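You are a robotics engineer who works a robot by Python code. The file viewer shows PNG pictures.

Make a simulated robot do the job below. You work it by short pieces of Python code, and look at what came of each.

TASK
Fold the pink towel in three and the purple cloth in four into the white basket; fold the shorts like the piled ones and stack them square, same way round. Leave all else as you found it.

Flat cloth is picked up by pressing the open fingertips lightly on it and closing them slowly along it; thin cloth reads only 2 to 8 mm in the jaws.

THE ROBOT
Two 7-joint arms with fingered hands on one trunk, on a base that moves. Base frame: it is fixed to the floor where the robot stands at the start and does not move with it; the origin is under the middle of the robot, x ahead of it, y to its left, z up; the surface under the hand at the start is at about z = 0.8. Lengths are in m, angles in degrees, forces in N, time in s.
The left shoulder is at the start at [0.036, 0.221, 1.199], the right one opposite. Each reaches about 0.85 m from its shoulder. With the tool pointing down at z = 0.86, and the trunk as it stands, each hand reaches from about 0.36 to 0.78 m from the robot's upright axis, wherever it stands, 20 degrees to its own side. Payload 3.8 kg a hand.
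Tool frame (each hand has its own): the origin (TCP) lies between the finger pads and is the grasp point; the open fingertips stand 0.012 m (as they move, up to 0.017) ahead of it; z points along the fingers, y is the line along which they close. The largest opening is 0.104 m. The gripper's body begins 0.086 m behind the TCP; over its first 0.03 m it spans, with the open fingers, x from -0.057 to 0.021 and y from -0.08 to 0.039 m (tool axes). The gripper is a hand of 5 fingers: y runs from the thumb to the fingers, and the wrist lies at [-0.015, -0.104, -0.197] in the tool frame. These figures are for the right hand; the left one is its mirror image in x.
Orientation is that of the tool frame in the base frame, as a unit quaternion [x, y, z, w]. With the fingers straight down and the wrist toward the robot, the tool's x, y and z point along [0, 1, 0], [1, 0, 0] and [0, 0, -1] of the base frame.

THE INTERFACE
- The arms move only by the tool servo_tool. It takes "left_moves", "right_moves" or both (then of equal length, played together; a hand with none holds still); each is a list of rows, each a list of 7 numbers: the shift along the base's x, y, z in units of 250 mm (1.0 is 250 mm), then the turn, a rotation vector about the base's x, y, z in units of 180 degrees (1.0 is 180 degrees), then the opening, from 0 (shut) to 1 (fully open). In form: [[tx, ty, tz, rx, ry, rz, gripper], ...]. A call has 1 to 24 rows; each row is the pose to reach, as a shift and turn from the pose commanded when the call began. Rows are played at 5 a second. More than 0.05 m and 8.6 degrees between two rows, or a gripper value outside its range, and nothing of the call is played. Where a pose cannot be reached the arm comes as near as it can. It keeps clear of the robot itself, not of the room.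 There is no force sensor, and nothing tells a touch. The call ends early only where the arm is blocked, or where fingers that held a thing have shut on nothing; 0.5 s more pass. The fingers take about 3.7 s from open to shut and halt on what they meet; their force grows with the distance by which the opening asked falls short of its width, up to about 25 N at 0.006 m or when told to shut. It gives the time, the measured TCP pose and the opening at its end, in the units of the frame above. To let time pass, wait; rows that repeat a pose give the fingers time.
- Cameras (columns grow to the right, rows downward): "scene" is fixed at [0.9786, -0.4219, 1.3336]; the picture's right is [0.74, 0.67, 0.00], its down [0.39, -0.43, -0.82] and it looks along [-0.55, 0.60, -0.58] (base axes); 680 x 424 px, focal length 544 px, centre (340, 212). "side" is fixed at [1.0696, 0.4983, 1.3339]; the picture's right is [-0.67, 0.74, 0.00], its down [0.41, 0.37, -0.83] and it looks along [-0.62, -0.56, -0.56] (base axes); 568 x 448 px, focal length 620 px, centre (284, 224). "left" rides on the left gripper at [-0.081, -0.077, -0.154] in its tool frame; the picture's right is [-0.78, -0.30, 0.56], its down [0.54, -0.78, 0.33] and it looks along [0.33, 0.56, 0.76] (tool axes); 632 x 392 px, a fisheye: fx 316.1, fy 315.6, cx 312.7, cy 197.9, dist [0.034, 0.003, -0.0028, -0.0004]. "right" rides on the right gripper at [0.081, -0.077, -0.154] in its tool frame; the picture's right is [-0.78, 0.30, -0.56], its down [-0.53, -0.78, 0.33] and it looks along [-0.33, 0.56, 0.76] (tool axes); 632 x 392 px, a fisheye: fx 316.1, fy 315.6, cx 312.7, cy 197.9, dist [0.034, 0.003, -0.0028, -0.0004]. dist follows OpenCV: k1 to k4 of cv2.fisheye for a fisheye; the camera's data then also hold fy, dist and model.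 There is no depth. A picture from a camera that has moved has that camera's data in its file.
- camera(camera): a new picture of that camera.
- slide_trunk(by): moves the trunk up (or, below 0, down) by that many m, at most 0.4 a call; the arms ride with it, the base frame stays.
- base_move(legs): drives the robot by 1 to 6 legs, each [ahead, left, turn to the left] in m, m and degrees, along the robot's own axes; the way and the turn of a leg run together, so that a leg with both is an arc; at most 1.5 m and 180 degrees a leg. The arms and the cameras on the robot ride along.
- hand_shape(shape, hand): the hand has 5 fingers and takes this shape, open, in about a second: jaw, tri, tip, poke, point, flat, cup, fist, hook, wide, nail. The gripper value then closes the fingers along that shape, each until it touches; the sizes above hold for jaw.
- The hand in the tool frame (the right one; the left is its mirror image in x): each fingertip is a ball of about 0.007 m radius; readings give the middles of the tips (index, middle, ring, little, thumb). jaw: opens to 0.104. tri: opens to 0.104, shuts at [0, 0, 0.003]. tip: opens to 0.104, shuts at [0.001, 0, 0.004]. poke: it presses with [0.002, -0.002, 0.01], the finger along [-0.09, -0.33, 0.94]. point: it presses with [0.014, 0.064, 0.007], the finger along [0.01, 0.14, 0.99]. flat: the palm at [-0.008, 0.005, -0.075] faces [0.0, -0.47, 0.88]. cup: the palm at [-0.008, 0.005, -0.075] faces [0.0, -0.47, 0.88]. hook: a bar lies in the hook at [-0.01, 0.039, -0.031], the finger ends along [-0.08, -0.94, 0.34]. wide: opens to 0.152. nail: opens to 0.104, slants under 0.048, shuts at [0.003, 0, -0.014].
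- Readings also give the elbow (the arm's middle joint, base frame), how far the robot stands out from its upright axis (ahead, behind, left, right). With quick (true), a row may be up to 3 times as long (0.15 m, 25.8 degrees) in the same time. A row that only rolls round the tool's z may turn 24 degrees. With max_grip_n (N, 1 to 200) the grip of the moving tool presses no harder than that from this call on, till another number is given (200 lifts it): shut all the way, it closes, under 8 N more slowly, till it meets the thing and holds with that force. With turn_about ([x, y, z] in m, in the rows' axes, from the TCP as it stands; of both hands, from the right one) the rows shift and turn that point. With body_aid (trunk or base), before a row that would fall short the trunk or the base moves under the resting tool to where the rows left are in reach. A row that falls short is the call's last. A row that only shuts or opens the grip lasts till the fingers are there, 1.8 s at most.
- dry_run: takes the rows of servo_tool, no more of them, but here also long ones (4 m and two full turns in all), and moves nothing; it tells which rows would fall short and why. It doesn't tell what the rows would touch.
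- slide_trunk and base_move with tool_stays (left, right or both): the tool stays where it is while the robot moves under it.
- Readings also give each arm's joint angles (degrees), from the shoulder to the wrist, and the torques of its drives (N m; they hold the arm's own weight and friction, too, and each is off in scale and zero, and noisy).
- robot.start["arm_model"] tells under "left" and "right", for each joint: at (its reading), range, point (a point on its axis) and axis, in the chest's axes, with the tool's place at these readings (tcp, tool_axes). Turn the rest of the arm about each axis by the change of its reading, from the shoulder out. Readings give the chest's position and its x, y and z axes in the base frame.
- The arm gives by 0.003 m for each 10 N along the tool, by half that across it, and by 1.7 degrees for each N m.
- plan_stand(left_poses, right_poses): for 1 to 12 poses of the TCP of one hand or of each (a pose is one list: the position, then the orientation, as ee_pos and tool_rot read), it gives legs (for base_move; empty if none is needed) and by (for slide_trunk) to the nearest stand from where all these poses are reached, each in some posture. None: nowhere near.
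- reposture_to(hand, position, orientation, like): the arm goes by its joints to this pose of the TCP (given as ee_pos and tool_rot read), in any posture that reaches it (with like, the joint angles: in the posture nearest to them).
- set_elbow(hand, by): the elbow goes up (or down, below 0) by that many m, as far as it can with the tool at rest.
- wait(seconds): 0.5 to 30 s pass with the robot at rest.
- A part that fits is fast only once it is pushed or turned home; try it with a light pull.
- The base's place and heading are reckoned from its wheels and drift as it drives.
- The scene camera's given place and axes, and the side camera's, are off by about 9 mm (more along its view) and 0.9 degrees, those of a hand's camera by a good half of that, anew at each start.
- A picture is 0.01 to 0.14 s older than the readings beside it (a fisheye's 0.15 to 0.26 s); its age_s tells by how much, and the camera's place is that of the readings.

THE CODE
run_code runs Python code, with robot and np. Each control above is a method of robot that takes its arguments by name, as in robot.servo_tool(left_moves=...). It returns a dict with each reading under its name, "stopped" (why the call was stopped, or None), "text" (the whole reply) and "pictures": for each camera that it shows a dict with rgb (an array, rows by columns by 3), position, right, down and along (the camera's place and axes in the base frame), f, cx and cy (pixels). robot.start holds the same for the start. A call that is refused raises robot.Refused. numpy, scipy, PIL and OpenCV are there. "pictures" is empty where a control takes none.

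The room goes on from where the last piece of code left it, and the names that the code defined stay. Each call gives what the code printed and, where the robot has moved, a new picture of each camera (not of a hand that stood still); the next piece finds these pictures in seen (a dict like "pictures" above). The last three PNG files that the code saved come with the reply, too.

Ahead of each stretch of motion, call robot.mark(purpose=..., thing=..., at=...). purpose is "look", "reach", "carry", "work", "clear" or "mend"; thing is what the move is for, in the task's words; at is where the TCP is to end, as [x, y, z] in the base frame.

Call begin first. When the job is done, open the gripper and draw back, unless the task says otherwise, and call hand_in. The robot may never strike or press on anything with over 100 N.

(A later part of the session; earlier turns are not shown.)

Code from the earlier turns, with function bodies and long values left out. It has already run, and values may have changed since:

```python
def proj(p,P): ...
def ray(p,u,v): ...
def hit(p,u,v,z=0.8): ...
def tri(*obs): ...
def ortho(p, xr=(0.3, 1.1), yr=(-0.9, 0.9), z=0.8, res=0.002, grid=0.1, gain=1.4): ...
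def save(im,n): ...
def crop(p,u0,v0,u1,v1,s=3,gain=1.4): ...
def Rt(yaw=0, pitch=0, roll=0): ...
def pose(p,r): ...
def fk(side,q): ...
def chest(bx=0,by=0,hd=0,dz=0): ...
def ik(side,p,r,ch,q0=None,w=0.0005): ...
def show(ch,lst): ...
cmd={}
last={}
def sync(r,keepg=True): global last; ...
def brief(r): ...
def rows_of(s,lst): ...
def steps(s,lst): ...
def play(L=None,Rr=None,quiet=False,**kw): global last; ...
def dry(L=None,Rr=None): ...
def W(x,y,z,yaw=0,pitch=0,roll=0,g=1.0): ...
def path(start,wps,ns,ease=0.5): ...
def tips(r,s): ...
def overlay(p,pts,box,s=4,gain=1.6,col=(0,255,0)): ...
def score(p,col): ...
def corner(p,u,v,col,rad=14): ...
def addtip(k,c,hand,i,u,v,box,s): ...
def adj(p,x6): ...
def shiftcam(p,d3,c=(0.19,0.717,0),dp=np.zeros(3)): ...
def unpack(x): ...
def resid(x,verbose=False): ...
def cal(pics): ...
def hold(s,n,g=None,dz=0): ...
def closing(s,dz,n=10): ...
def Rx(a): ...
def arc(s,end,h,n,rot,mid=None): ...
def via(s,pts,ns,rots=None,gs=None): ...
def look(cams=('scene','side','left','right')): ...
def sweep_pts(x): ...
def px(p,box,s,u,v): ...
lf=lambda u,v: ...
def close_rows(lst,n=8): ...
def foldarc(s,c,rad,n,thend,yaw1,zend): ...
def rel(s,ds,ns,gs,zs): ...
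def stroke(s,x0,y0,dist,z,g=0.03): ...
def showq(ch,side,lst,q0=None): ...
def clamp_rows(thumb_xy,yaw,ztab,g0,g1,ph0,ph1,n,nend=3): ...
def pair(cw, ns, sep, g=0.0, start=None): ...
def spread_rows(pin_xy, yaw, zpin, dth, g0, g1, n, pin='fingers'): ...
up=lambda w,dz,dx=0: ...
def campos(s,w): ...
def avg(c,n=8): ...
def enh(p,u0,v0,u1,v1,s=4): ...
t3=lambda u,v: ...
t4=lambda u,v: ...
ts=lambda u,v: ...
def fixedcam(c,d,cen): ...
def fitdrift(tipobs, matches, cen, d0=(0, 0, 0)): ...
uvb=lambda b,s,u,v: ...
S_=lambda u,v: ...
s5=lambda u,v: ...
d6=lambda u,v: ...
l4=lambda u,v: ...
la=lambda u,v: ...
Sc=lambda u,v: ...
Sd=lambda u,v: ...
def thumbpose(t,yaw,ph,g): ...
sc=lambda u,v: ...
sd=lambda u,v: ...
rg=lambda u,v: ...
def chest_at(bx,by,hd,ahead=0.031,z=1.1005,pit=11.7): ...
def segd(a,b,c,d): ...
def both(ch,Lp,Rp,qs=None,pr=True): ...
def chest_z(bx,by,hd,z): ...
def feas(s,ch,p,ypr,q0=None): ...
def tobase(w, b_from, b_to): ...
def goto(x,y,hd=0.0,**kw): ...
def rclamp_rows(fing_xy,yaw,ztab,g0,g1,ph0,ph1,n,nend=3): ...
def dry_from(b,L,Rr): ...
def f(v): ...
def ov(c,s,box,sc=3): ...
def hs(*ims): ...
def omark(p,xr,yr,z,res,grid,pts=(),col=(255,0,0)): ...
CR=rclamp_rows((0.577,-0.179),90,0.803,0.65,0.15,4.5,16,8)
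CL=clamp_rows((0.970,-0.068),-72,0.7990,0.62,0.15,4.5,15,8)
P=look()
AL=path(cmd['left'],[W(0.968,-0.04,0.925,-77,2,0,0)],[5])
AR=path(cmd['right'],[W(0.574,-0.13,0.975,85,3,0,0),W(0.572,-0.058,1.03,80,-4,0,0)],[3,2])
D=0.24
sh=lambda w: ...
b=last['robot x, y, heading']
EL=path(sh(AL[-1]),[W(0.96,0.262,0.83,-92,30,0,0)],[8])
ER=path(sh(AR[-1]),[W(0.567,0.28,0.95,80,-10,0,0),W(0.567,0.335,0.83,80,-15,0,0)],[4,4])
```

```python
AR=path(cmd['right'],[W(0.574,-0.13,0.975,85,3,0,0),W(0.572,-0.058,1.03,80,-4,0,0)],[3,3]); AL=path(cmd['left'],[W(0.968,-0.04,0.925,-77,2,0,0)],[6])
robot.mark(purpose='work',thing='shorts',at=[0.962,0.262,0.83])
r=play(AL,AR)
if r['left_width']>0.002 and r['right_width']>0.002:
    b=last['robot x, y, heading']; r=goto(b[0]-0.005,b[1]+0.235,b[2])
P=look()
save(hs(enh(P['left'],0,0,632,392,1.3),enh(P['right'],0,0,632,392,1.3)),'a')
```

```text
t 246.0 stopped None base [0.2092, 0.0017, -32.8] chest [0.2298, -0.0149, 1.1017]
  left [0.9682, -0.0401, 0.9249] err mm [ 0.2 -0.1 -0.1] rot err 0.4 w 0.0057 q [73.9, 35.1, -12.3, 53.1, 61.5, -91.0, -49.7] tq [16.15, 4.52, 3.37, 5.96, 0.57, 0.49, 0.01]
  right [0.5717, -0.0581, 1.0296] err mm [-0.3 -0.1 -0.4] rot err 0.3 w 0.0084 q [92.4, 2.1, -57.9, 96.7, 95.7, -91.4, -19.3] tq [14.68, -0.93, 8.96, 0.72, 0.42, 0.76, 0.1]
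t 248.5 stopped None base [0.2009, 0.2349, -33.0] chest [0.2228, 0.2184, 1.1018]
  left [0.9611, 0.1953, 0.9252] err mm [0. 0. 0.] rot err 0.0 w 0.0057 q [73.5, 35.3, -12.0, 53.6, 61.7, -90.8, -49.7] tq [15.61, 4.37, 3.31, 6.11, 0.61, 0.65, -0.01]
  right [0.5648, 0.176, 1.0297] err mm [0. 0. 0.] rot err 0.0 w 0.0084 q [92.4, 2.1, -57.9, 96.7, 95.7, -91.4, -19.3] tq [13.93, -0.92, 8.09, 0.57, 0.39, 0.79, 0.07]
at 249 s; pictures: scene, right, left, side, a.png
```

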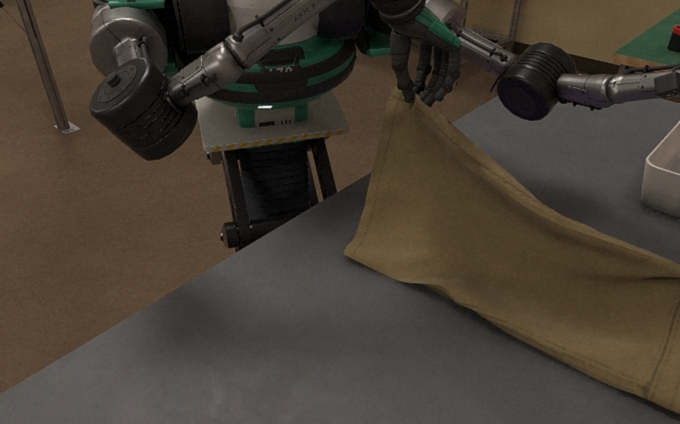

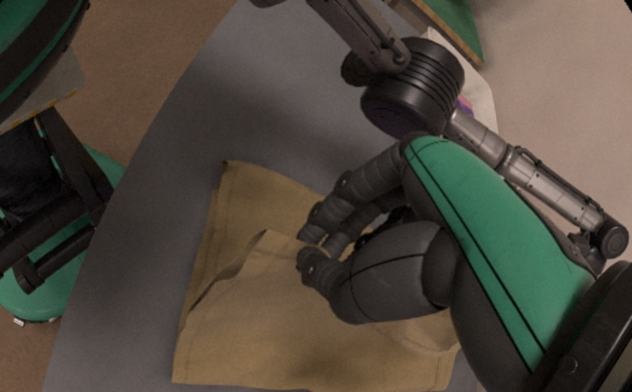

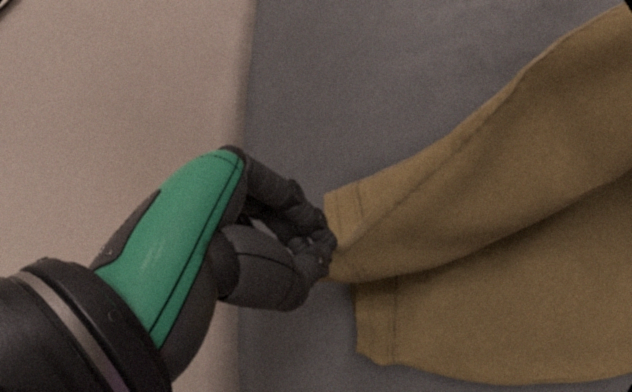

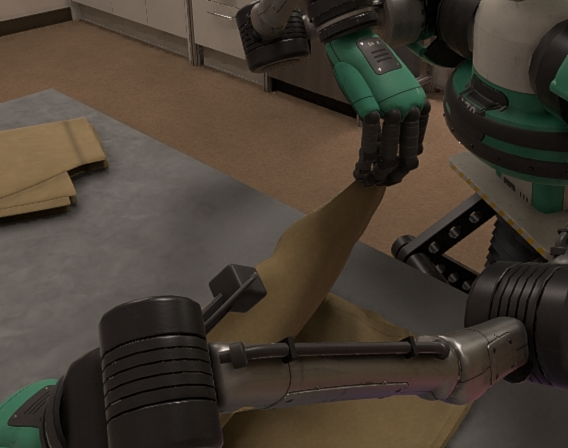

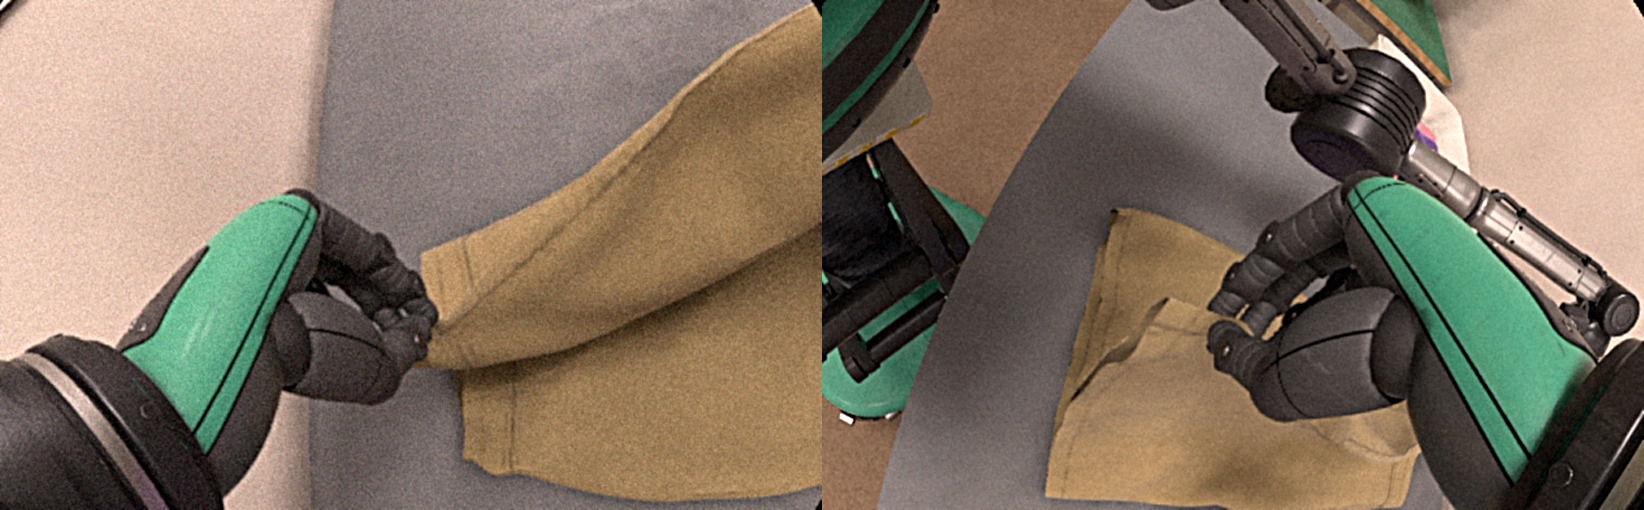

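```python
a=ortho(P['left'],(0.5,1.08),(-0.05,0.45),0.809,0.0008,0.05); b=ortho(P['right'],(0.5,1.08),(-0.05,0.45),0.809,0.0008,0.05)
save(hs(a,b),'a'); save(enh(P['scene'],320,60,680,424,3),'b'); save(enh(P['left'],280,0,632,392,3),'c')
```

```text
at 249 s; pictures: a.png, b.png, c.png
```

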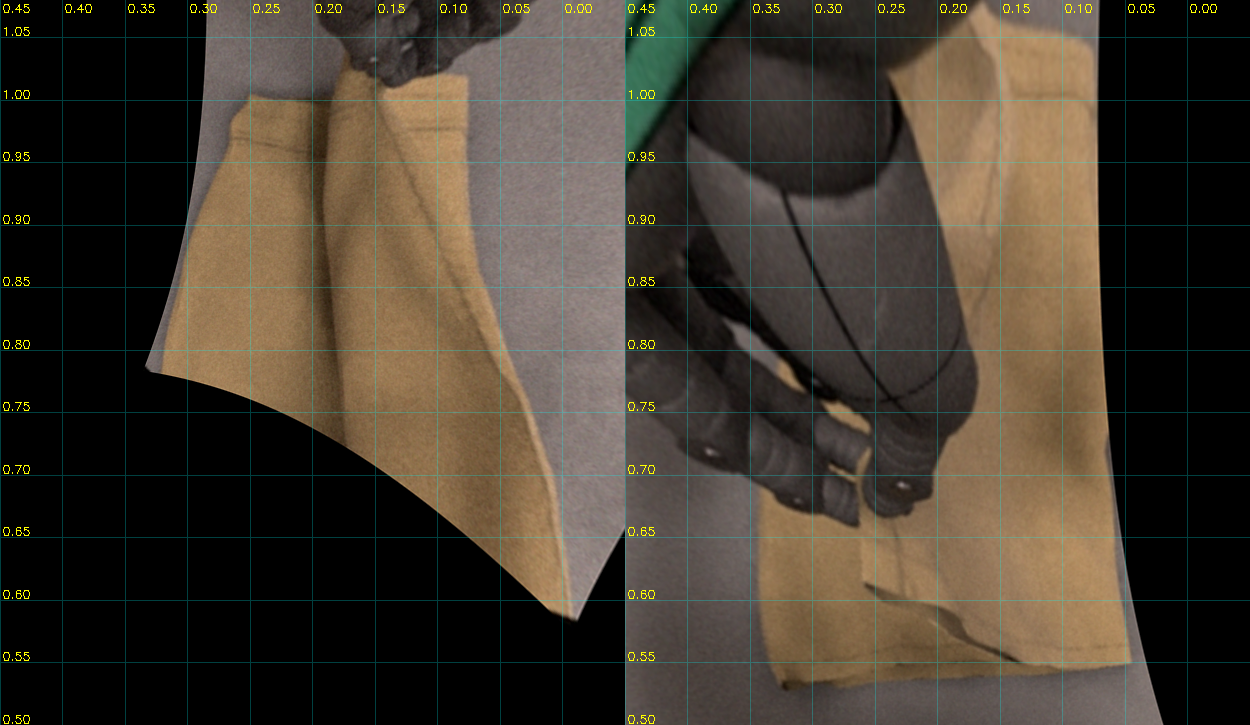

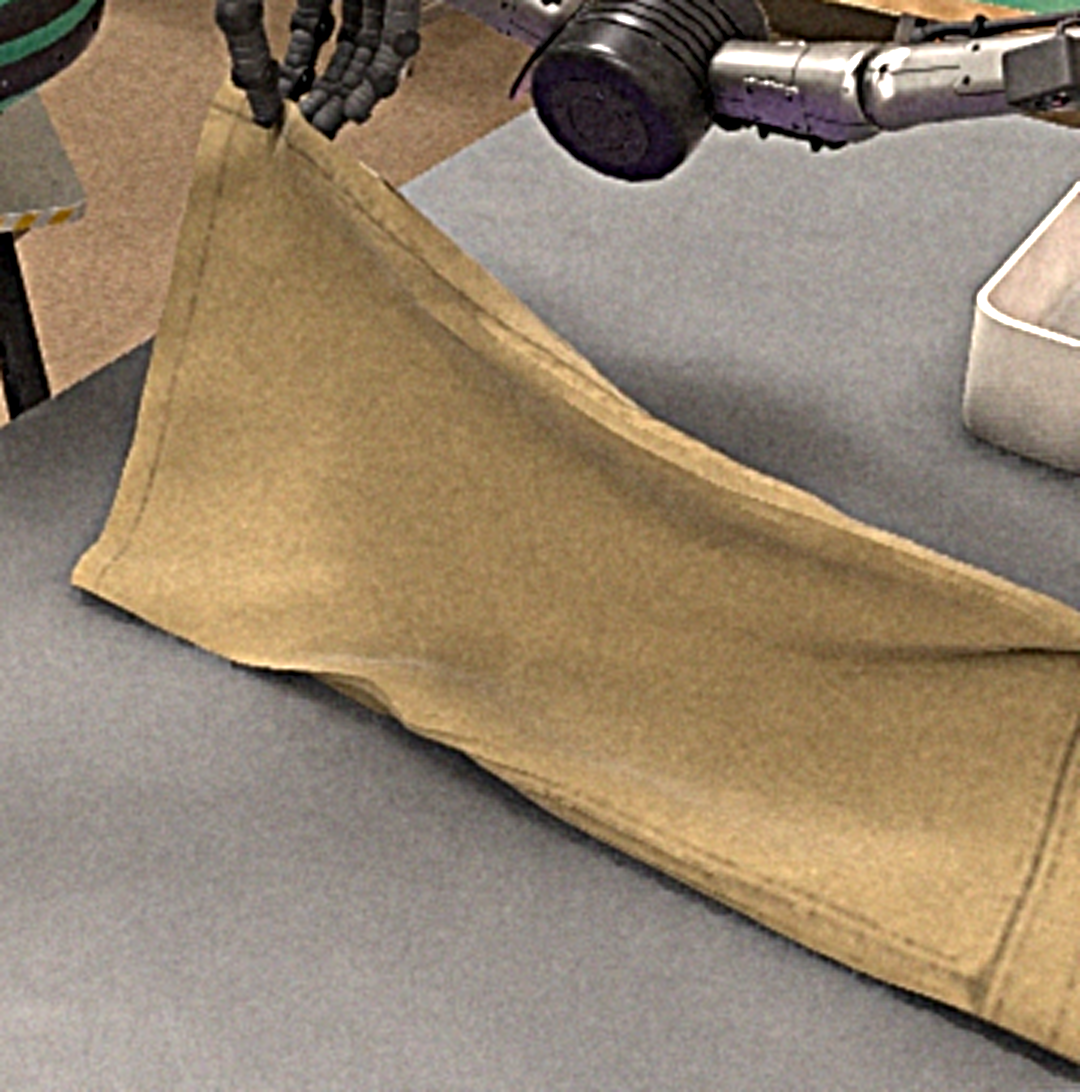

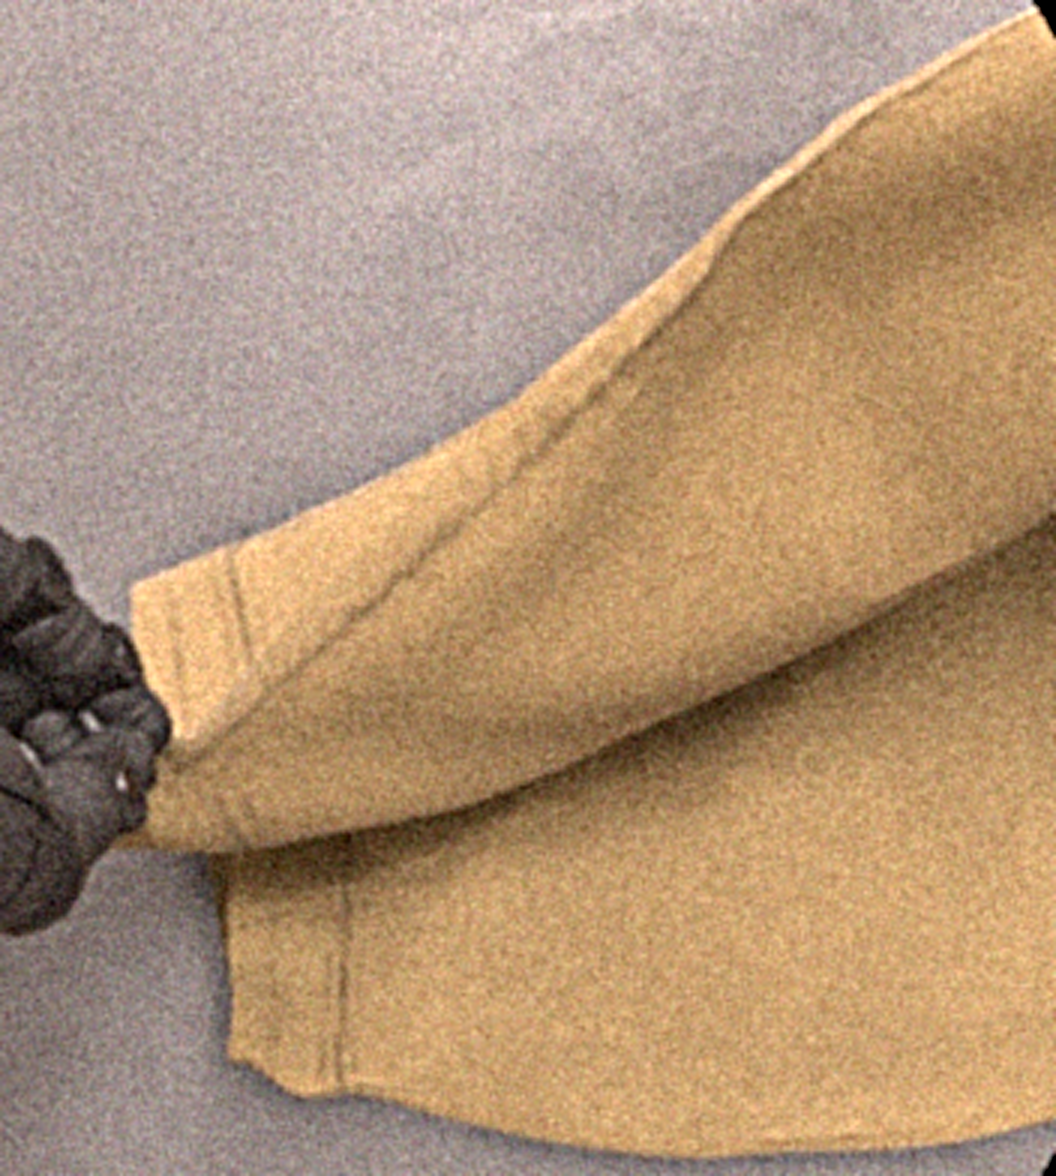

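```python
EL=path(cmd['left'],[W(0.964,0.238,0.885,-86,12,0,0),W(0.964,0.260,0.836,-92,20,0,0)],[4,3])
ER=path(cmd['right'],[W(0.563,0.275,0.945,80,-12,0,0),W(0.562,0.326,0.84,82,-20,0,0)],[4,3])
print(steps('left',EL),steps('right',ER))
d=dry(EL,ER)
if 'every row' in d['text']:
    r=play(EL,ER)
    P=look()
    a=ortho(P['left'],(0.5,1.08),(-0.05,0.45),0.817,0.0008,0.05); b=ortho(P['scene'],(0.5,1.08),(-0.05,0.45),0.817,0.0008,0.05)
    save(hs(a,b),'a'); save(enh(P['scene'],320,100,680,424,3),'b'); save(hs(enh(P['left'],200,0,632,392,1.8),enh(P['right'],100,0,532,392,1.8)),'c')
```

```text
(np.float64(0.01944993231760534), np.float64(3.383047801972503)) (np.float64(0.04218379302028232), np.float64(2.7486056919965836))
right hand would fall short: row 7 (row 7: joint 2 at its end (1 is at the shoulder); short by 0.005 m and 0.0 degrees; the last pose is in reach with the trunk moved by 0.05 m; with body_aid the robot looks for a place from which the rows are in reach)
left fingertips at the last pose, as now bent (base frame): [[0.957, 0.25, 0.836], [0.975, 0.249, 0.836], [0.991, 0.253, 0.838], [1.006, 0.255, 0.849], [0.963, 0.258, 0.837]]
right fingertips at the last pose, as now bent (base frame): [[0.559, 0.336, 0.832], [0.574, 0.334, 0.833], [0.59, 0.328, 0.836], [0.606, 0.332, 0.849], [0.561, 0.324, 0.84]]
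at 250 s; pictures: scene, side
```

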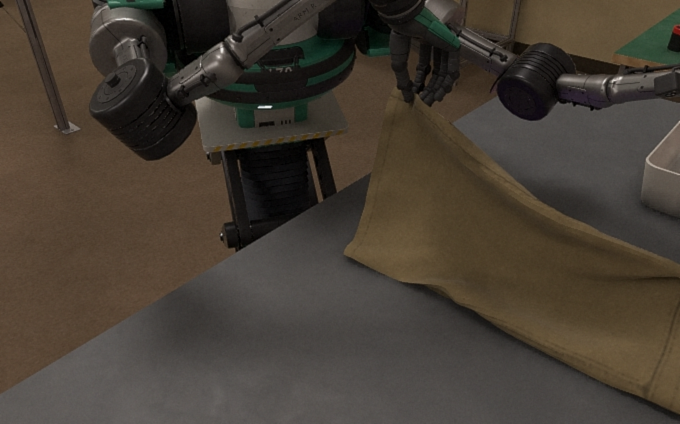

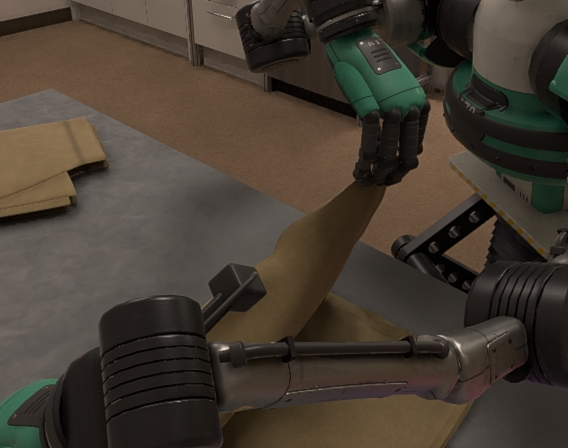

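```python
for yaw,ph in [(82,-12),(88,-10),(82,-6),(90,-15)]:
    ER=path(cmd['right'],[W(0.563,0.275,0.945,82,-8,0,0),W(0.562,0.326,0.838,yaw,ph,0,0),W(0.562,0.342,0.845,yaw,ph,0,0.5),W(0.565,0.335,0.91,yaw,0,0,0.5)],[4,3,3,3])
    print(yaw,ph,end=' '); dry_from(tuple(last['robot x, y, heading']),None,ER)
```

```text
82 -12 (0.2009, 0.2349, -33.0) ['right hand would fall short: row 13 (row 13: the arm would meet the other arm; short by 0.02 m and 3.0 degrees; the last pose is in reach with the trunk moved by 0.05 m; with body_aid the robot looks for a place from which the row']
88 -10 (0.2009, 0.2349, -33.0) ['right hand would fall short: row 13 (row 13: the arm would meet the other arm; short by 0.025 m and 3.0 degrees; the last pose is in reach with the trunk moved by 0.05 m; with body_aid the robot looks for a place from which the ro']
82 -6 (0.2009, 0.2349, -33.0) ['right hand would fall short: row 13 (row 13: the arm would meet the other arm; short by 0.018 m and 1.0 degrees; the last pose is in reach with the trunk moved by 0.05 m; with body_aid the robot looks for a place from which the ro']
90 -15 (0.2009, 0.2349, -33.0) ['right hand would fall short: row 10, 12, 13 (row 10: joint 2 at its end (1 is at the shoulder); short by 0.006 m and 0.0 degrees; the last pose is in reach with the trunk moved by 0.05 m; with body_aid the robot looks for a place ']
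at 250 s; pictures: scene, side
```

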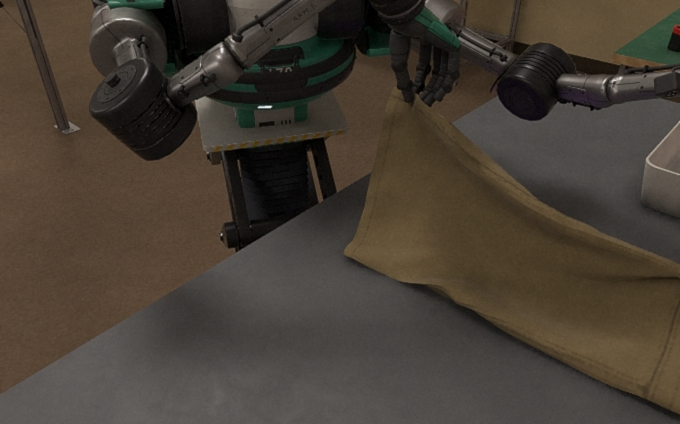

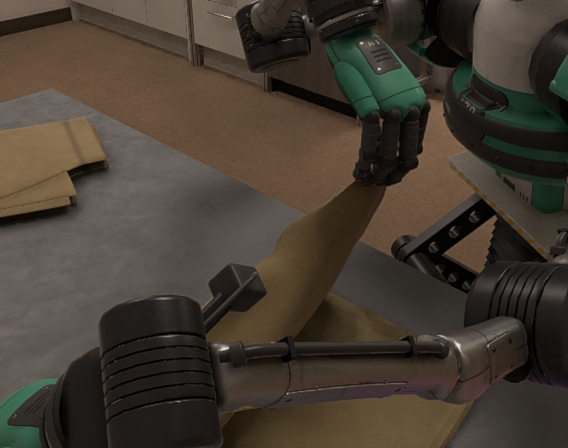

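```python
ER=path(cmd['right'],[W(0.563,0.275,0.945,82,-8,0,0),W(0.562,0.326,0.84,82,-12,0,0)],[4,3])
d=dry(EL,ER)
if 'every row' in d['text']:
    r=play(EL,ER); print(r['left_elbow'],r['right_elbow'])
    P=look()
    a=ortho(P['left'],(0.5,1.08),(-0.05,0.45),0.817,0.0008,0.05); b=ortho(P['scene'],(0.5,1.08),(-0.05,0.45),0.817,0.0008,0.05)
    save(hs(a,b),'a'); save(enh(P['scene'],320,100,680,424,3),'b'); save(hs(enh(P['left'],200,0,632,392,1.8),enh(P['right'],100,0,532,392,1.8)),'c')
```

```text
every row is in reach
left fingertips at the last pose, as now bent (base frame): [[0.957, 0.25, 0.836], [0.975, 0.249, 0.836], [0.991, 0.253, 0.838], [1.006, 0.255, 0.849], [0.963, 0.258, 0.837]]
right fingertips at the last pose, as now bent (base frame): [[0.559, 0.337, 0.833], [0.575, 0.335, 0.834], [0.59, 0.329, 0.837], [0.606, 0.33, 0.851], [0.561, 0.324, 0.84]]
t 251.6 stopped None base [0.2009, 0.2346, -33.0] chest [0.2223, 0.2179, 1.1024]
  left [0.9638, 0.2591, 0.8355] err mm [-0.2 -0.9 -0.5] rot err 0.2 w 0.0057 q [74.9, 37.6, -3.1, 21.7, 75.5, -91.9, -92.0] tq [15.05, 4.32, 1.36, 6.42, 0.88, 0.02, 0.03]
  right [0.5613, 0.3252, 0.8398] err mm [-0.7 -0.8 -0.2] rot err 0.1 w 0.0087 q [95.4, -18.3, -92.4, 83.6, 90.0, -64.7, -14.1] tq [11.66, -0.58, 9.25, -0.19, 0.07, 0.72, 0.1]
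[0.656, 0.4111, 1.0161] [0.424, -0.0331, 1.064]
at 252 s; pictures: scene, right, left, side, a.png, b.png, c.png
```

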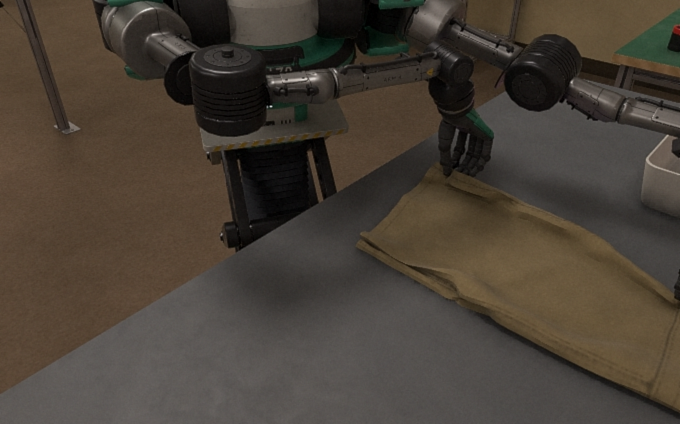

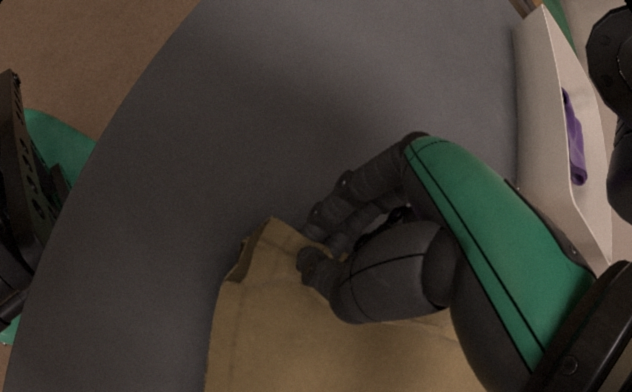

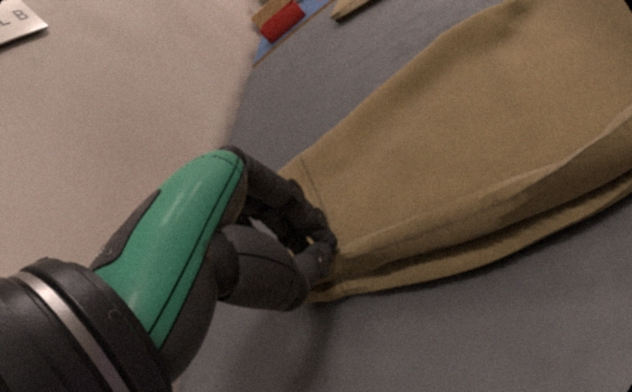

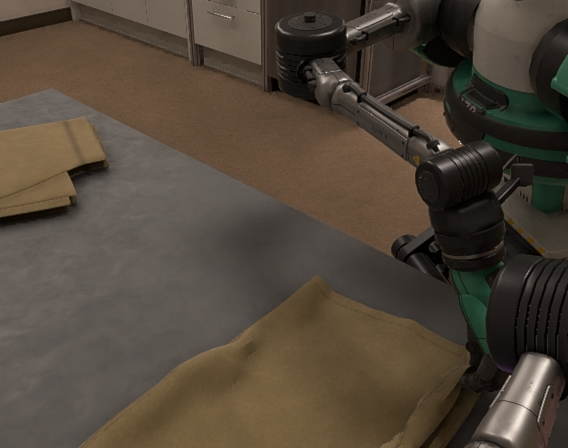

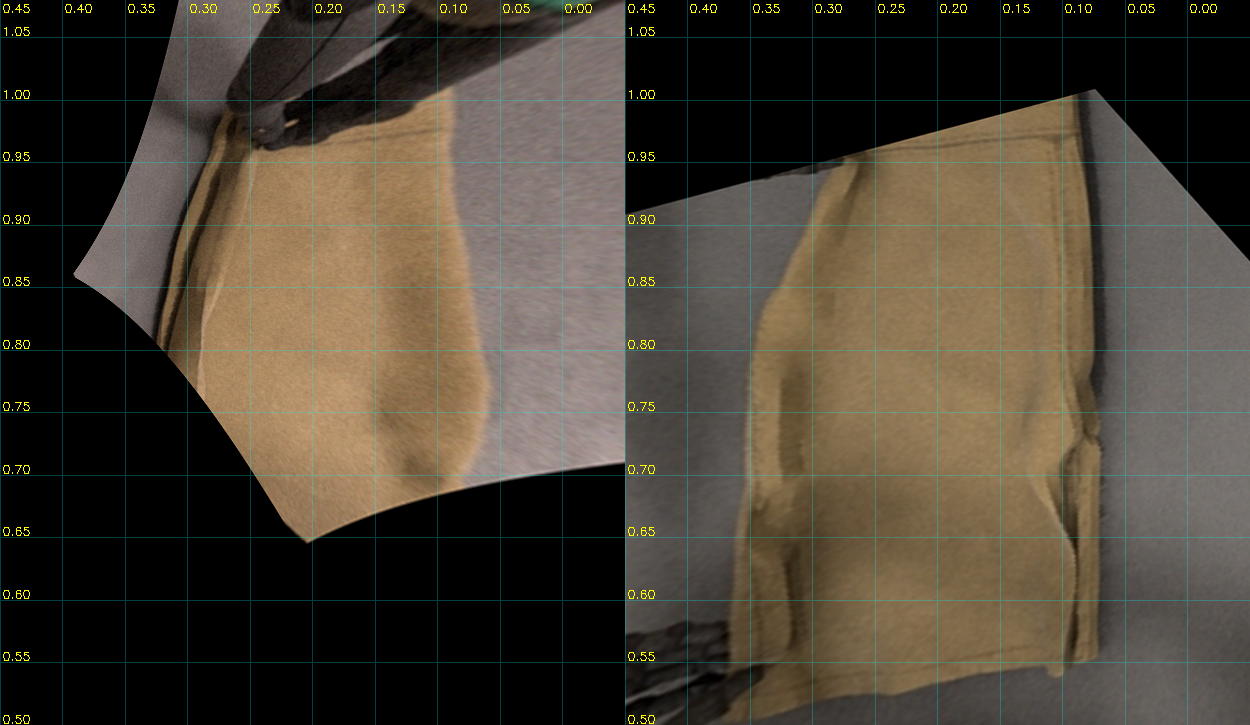

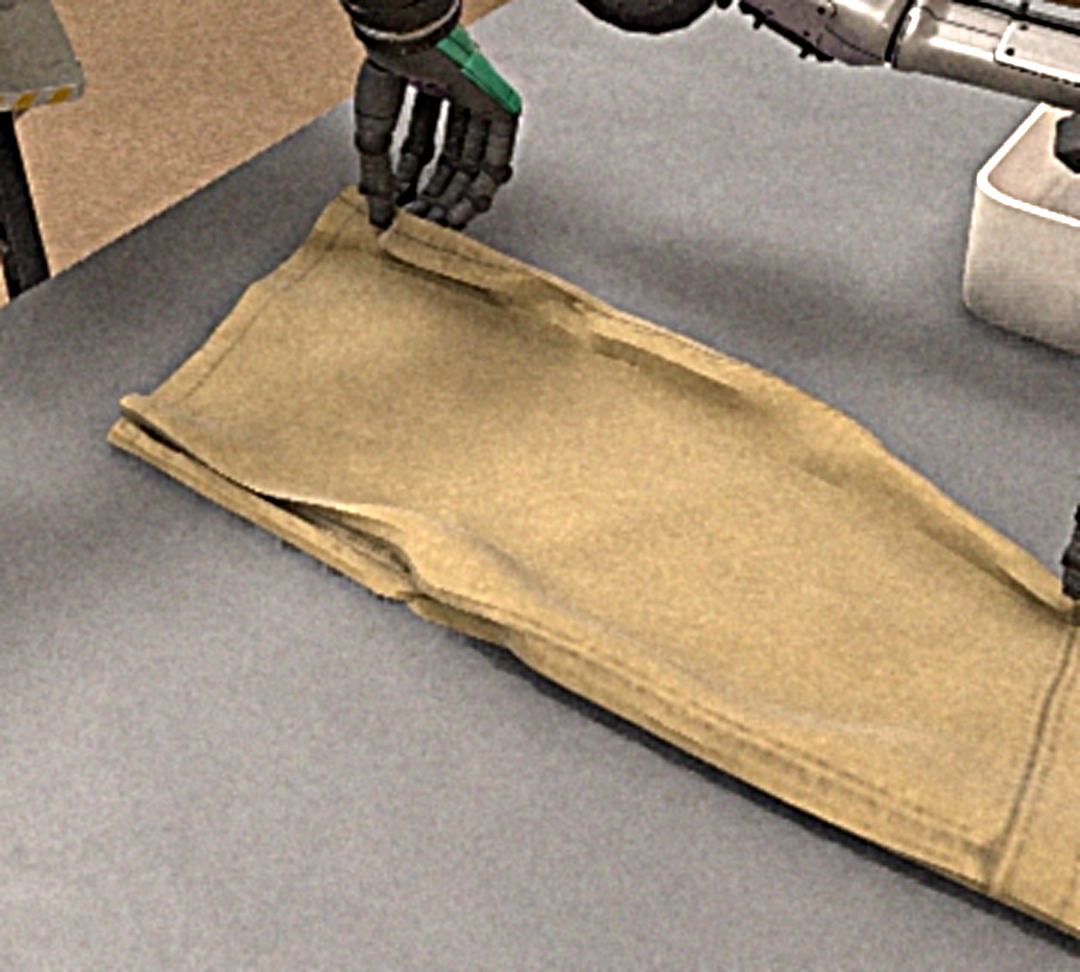

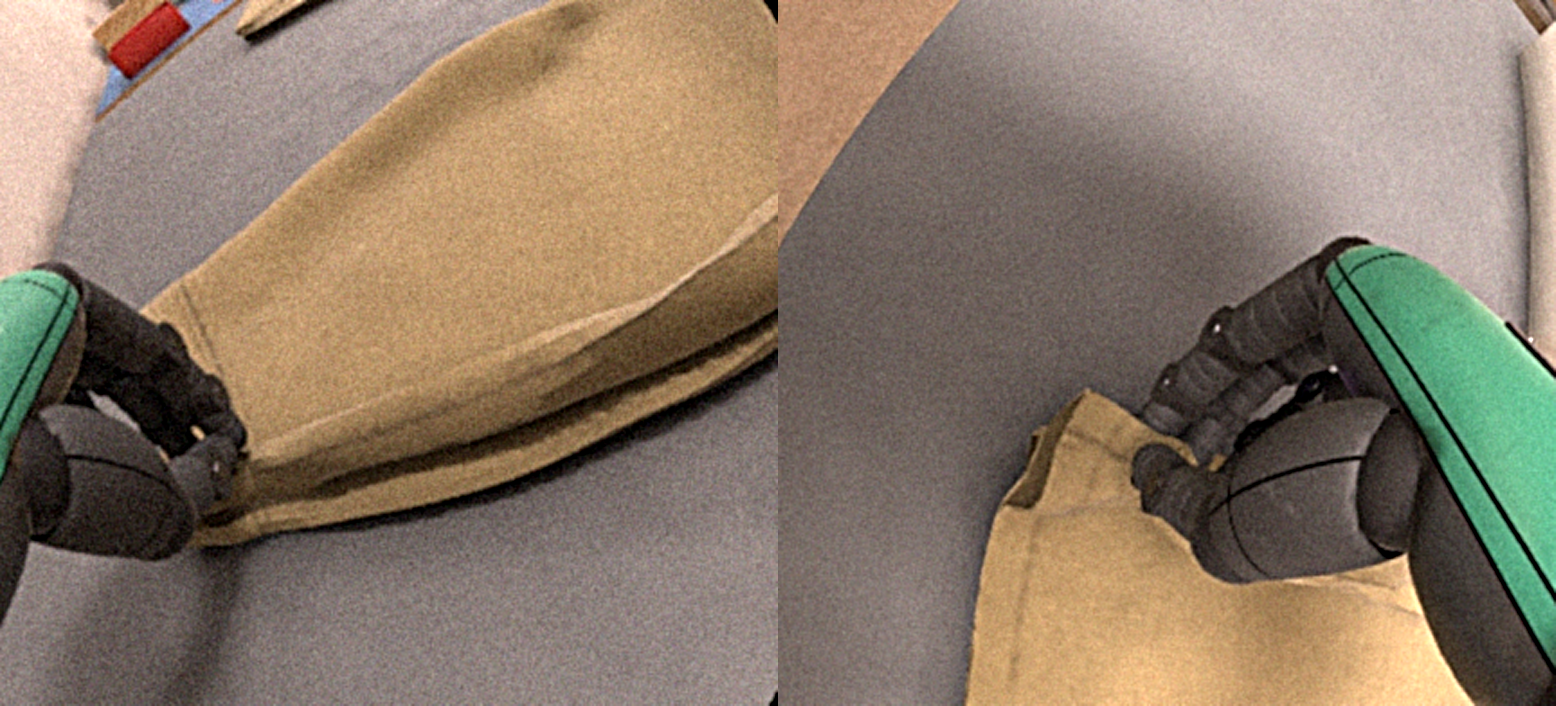

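```python
L=path(cmd['left'],[W(0.963,0.267,0.828,-92,22,0,0)],[2]); Rr=path(cmd['right'],[W(0.564,0.328,0.832,82,-12,0,0)],[2])
L+=path(L[-1],[W(0.963,0.286,0.836,-92,20,0,0.4)],[4]); Rr+=path(Rr[-1],[W(0.564,0.343,0.838,82,-11,0,0.4)],[4])
L+=path(L[-1],[W(0.955,0.29,0.90,-88,14,0,0.45)],[3]); Rr+=path(Rr[-1],[W(0.565,0.33,0.90,80,-4,0,0.45)],[3])
d=dry(L,Rr)
if 'every row' in d['text']:
    robot.mark(purpose='clear',thing='shorts',at=[0.955,0.29,0.90])
    r=play(L,Rr); print(r['left_elbow'],r['right_elbow'])
    P=look()
    a=ortho(P['left'],(0.5,1.08),(-0.05,0.45),0.817,0.0008,0.05); b=ortho(P['scene'],(0.5,1.08),(-0.05,0.45),0.817,0.0008,0.05)
    save(hs(a,b),'a'); save(enh(P['scene'],320,100,680,424,3),'b'); save(hs(enh(P['left'],200,0,632,392,1.8),enh(P['right'],100,0,532,392,1.8)),'c')
```

```text
every row is in reach
left fingertips at the last pose, as now bent (base frame): [[0.948, 0.279, 0.899], [0.966, 0.28, 0.899], [0.982, 0.285, 0.901], [0.997, 0.287, 0.913], [0.954, 0.287, 0.901]]
right fingertips at the last pose, as now bent (base frame): [[0.562, 0.341, 0.895], [0.578, 0.339, 0.896], [0.593, 0.331, 0.898], [0.609, 0.331, 0.912], [0.564, 0.328, 0.9]]
t 254.5 stopped None base [0.2009, 0.2346, -33.0] chest [0.2228, 0.2179, 1.1023]
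  left [0.9546, 0.2894, 0.8997] err mm [-0.4 -0.6 -0.3] rot err 0.3 w 0.0445 q [65.7, 43.1, 0.1, 46.9, 76.0, -96.7, -72.8] tq [14.32, 6.3, 2.92, 6.11, 0.96, 0.16, -0.03]
  right [0.5647, 0.3296, 0.9006] err mm [-0.3 -0.4  0.6] rot err 0.3 w 0.0448 q [98.4, -13.4, -86.2, 89.0, 93.3, -61.9, -12.1] tq [11.64, -0.72, 9.65, -0.32, 0.24, 0.73, 0.03]
[0.643, 0.447, 0.993] [0.42, -0.0582, 1.0808]
at 254 s; pictures: scene, right, left, side, a.png, b.png, c.png
```

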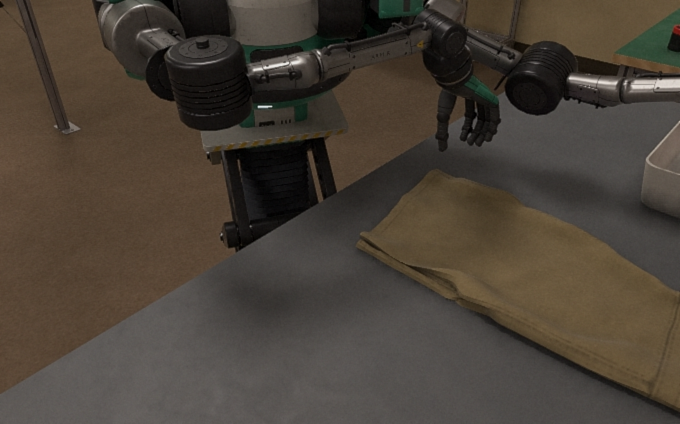

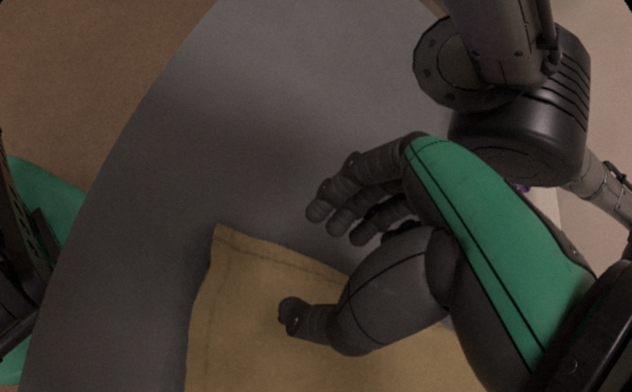

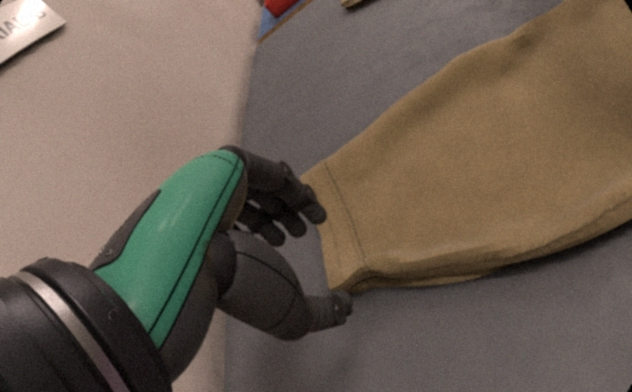

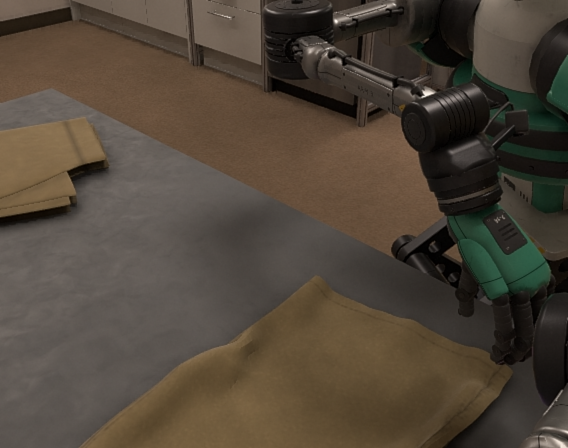

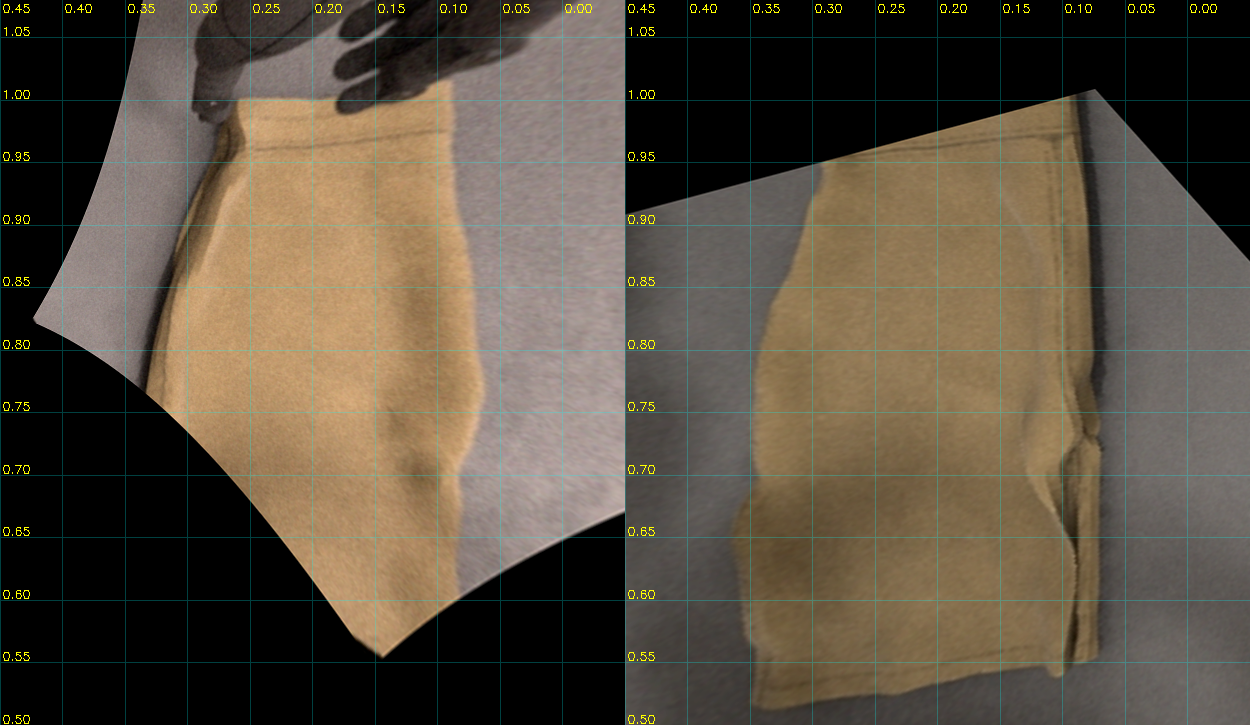

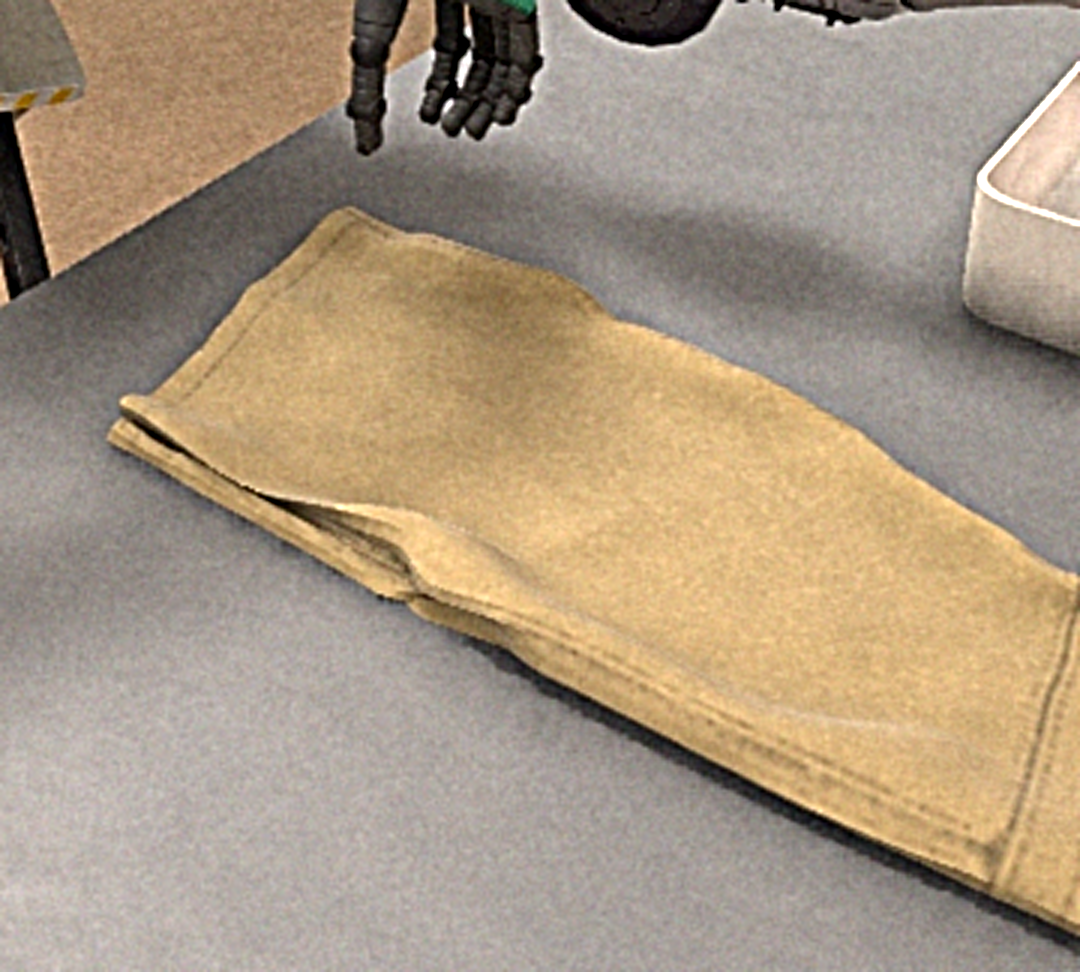

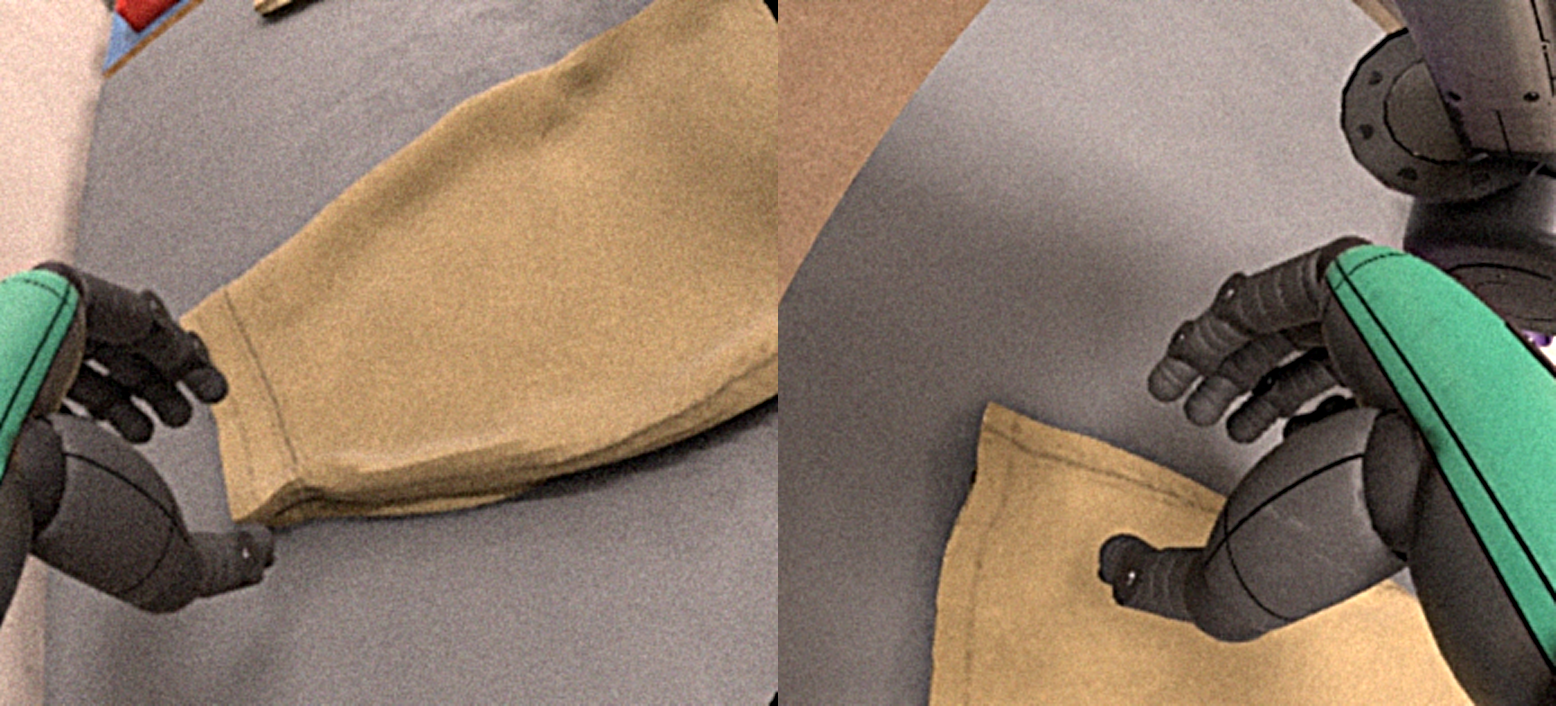

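```python
CL=clamp_rows((0.955,0.178),0,0.799,0.85,0.24,7.5,19,9)
print(CL[0][0],CL[-1][0])
AL=path(CL[-1],[W(0.955,0.176,0.90,0,-12,0,0),W(0.865,0.174,1.0,0,-2,0,0)],[3,4])
Bn=tuple(last['robot x, y, heading'])
for b in [(0.22,0.10,-18),(0.22,0.14,-20),(0.215,0.12,-25)]:
    rest=tobase(W(0.62,-0.22,0.98,10,5,0,0.8),b,b)
    n=len(CL+AL)
    dry_from(b,CL+AL,[rest]*n)
    for D in (0.26,0.30):
        sh=lambda w:(w[0]+[-D,0,0],w[1],w[2])
        EL=path(sh(AL[-1]),[W(0.515,0.168,0.92,0,12,0,0),W(0.485,0.166,0.84,0,25,0,0),W(0.46,0.166,0.85,0,25,0,0.5),W(0.46,0.17,0.92,0,15,0,0.5)],[3,3,2,2])
        dry_from((b[0]-D,b[1],b[2]),[sh(AL[-1])]+EL,[sh(rest)]*11)
```

```text
[1.0061 0.178  0.8166] [0.9742 0.178  0.8161]
(0.22, 0.1, -18) ['every row is in reach']
(-0.04000000000000001, 0.1, -18) ['left hand would fall short: row 9, 10, 11 (row 9: joint 4 at its end (1 is at the shoulder); short by 0.006 m and 0.0 degrees; the last pose is in reach with the trunk moved by 0.1 m; with body_aid the robot looks for a place from']
(-0.07999999999999999, 0.1, -18) ['every row is in reach']
(0.22, 0.14, -20) ['every row is in reach']
(-0.04000000000000001, 0.14, -20) ['every row is in reach']
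(-0.07999999999999999, 0.14, -20) ['every row is in reach']
(0.215, 0.12, -25) ['every row is in reach']
(-0.04500000000000001, 0.12, -25) ['left hand would fall short: row 8, 9, 10, 11 (row 8: joint 4 at its end (1 is at the shoulder); short by 0.008 m and 0.0 degrees; the last pose is in reach with the trunk moved by 0.1 m; with body_aid the robot looks for a place f']
(-0.08499999999999999, 0.12, -25) ['every row is in reach']
at 254 s; pictures: scene, side
```

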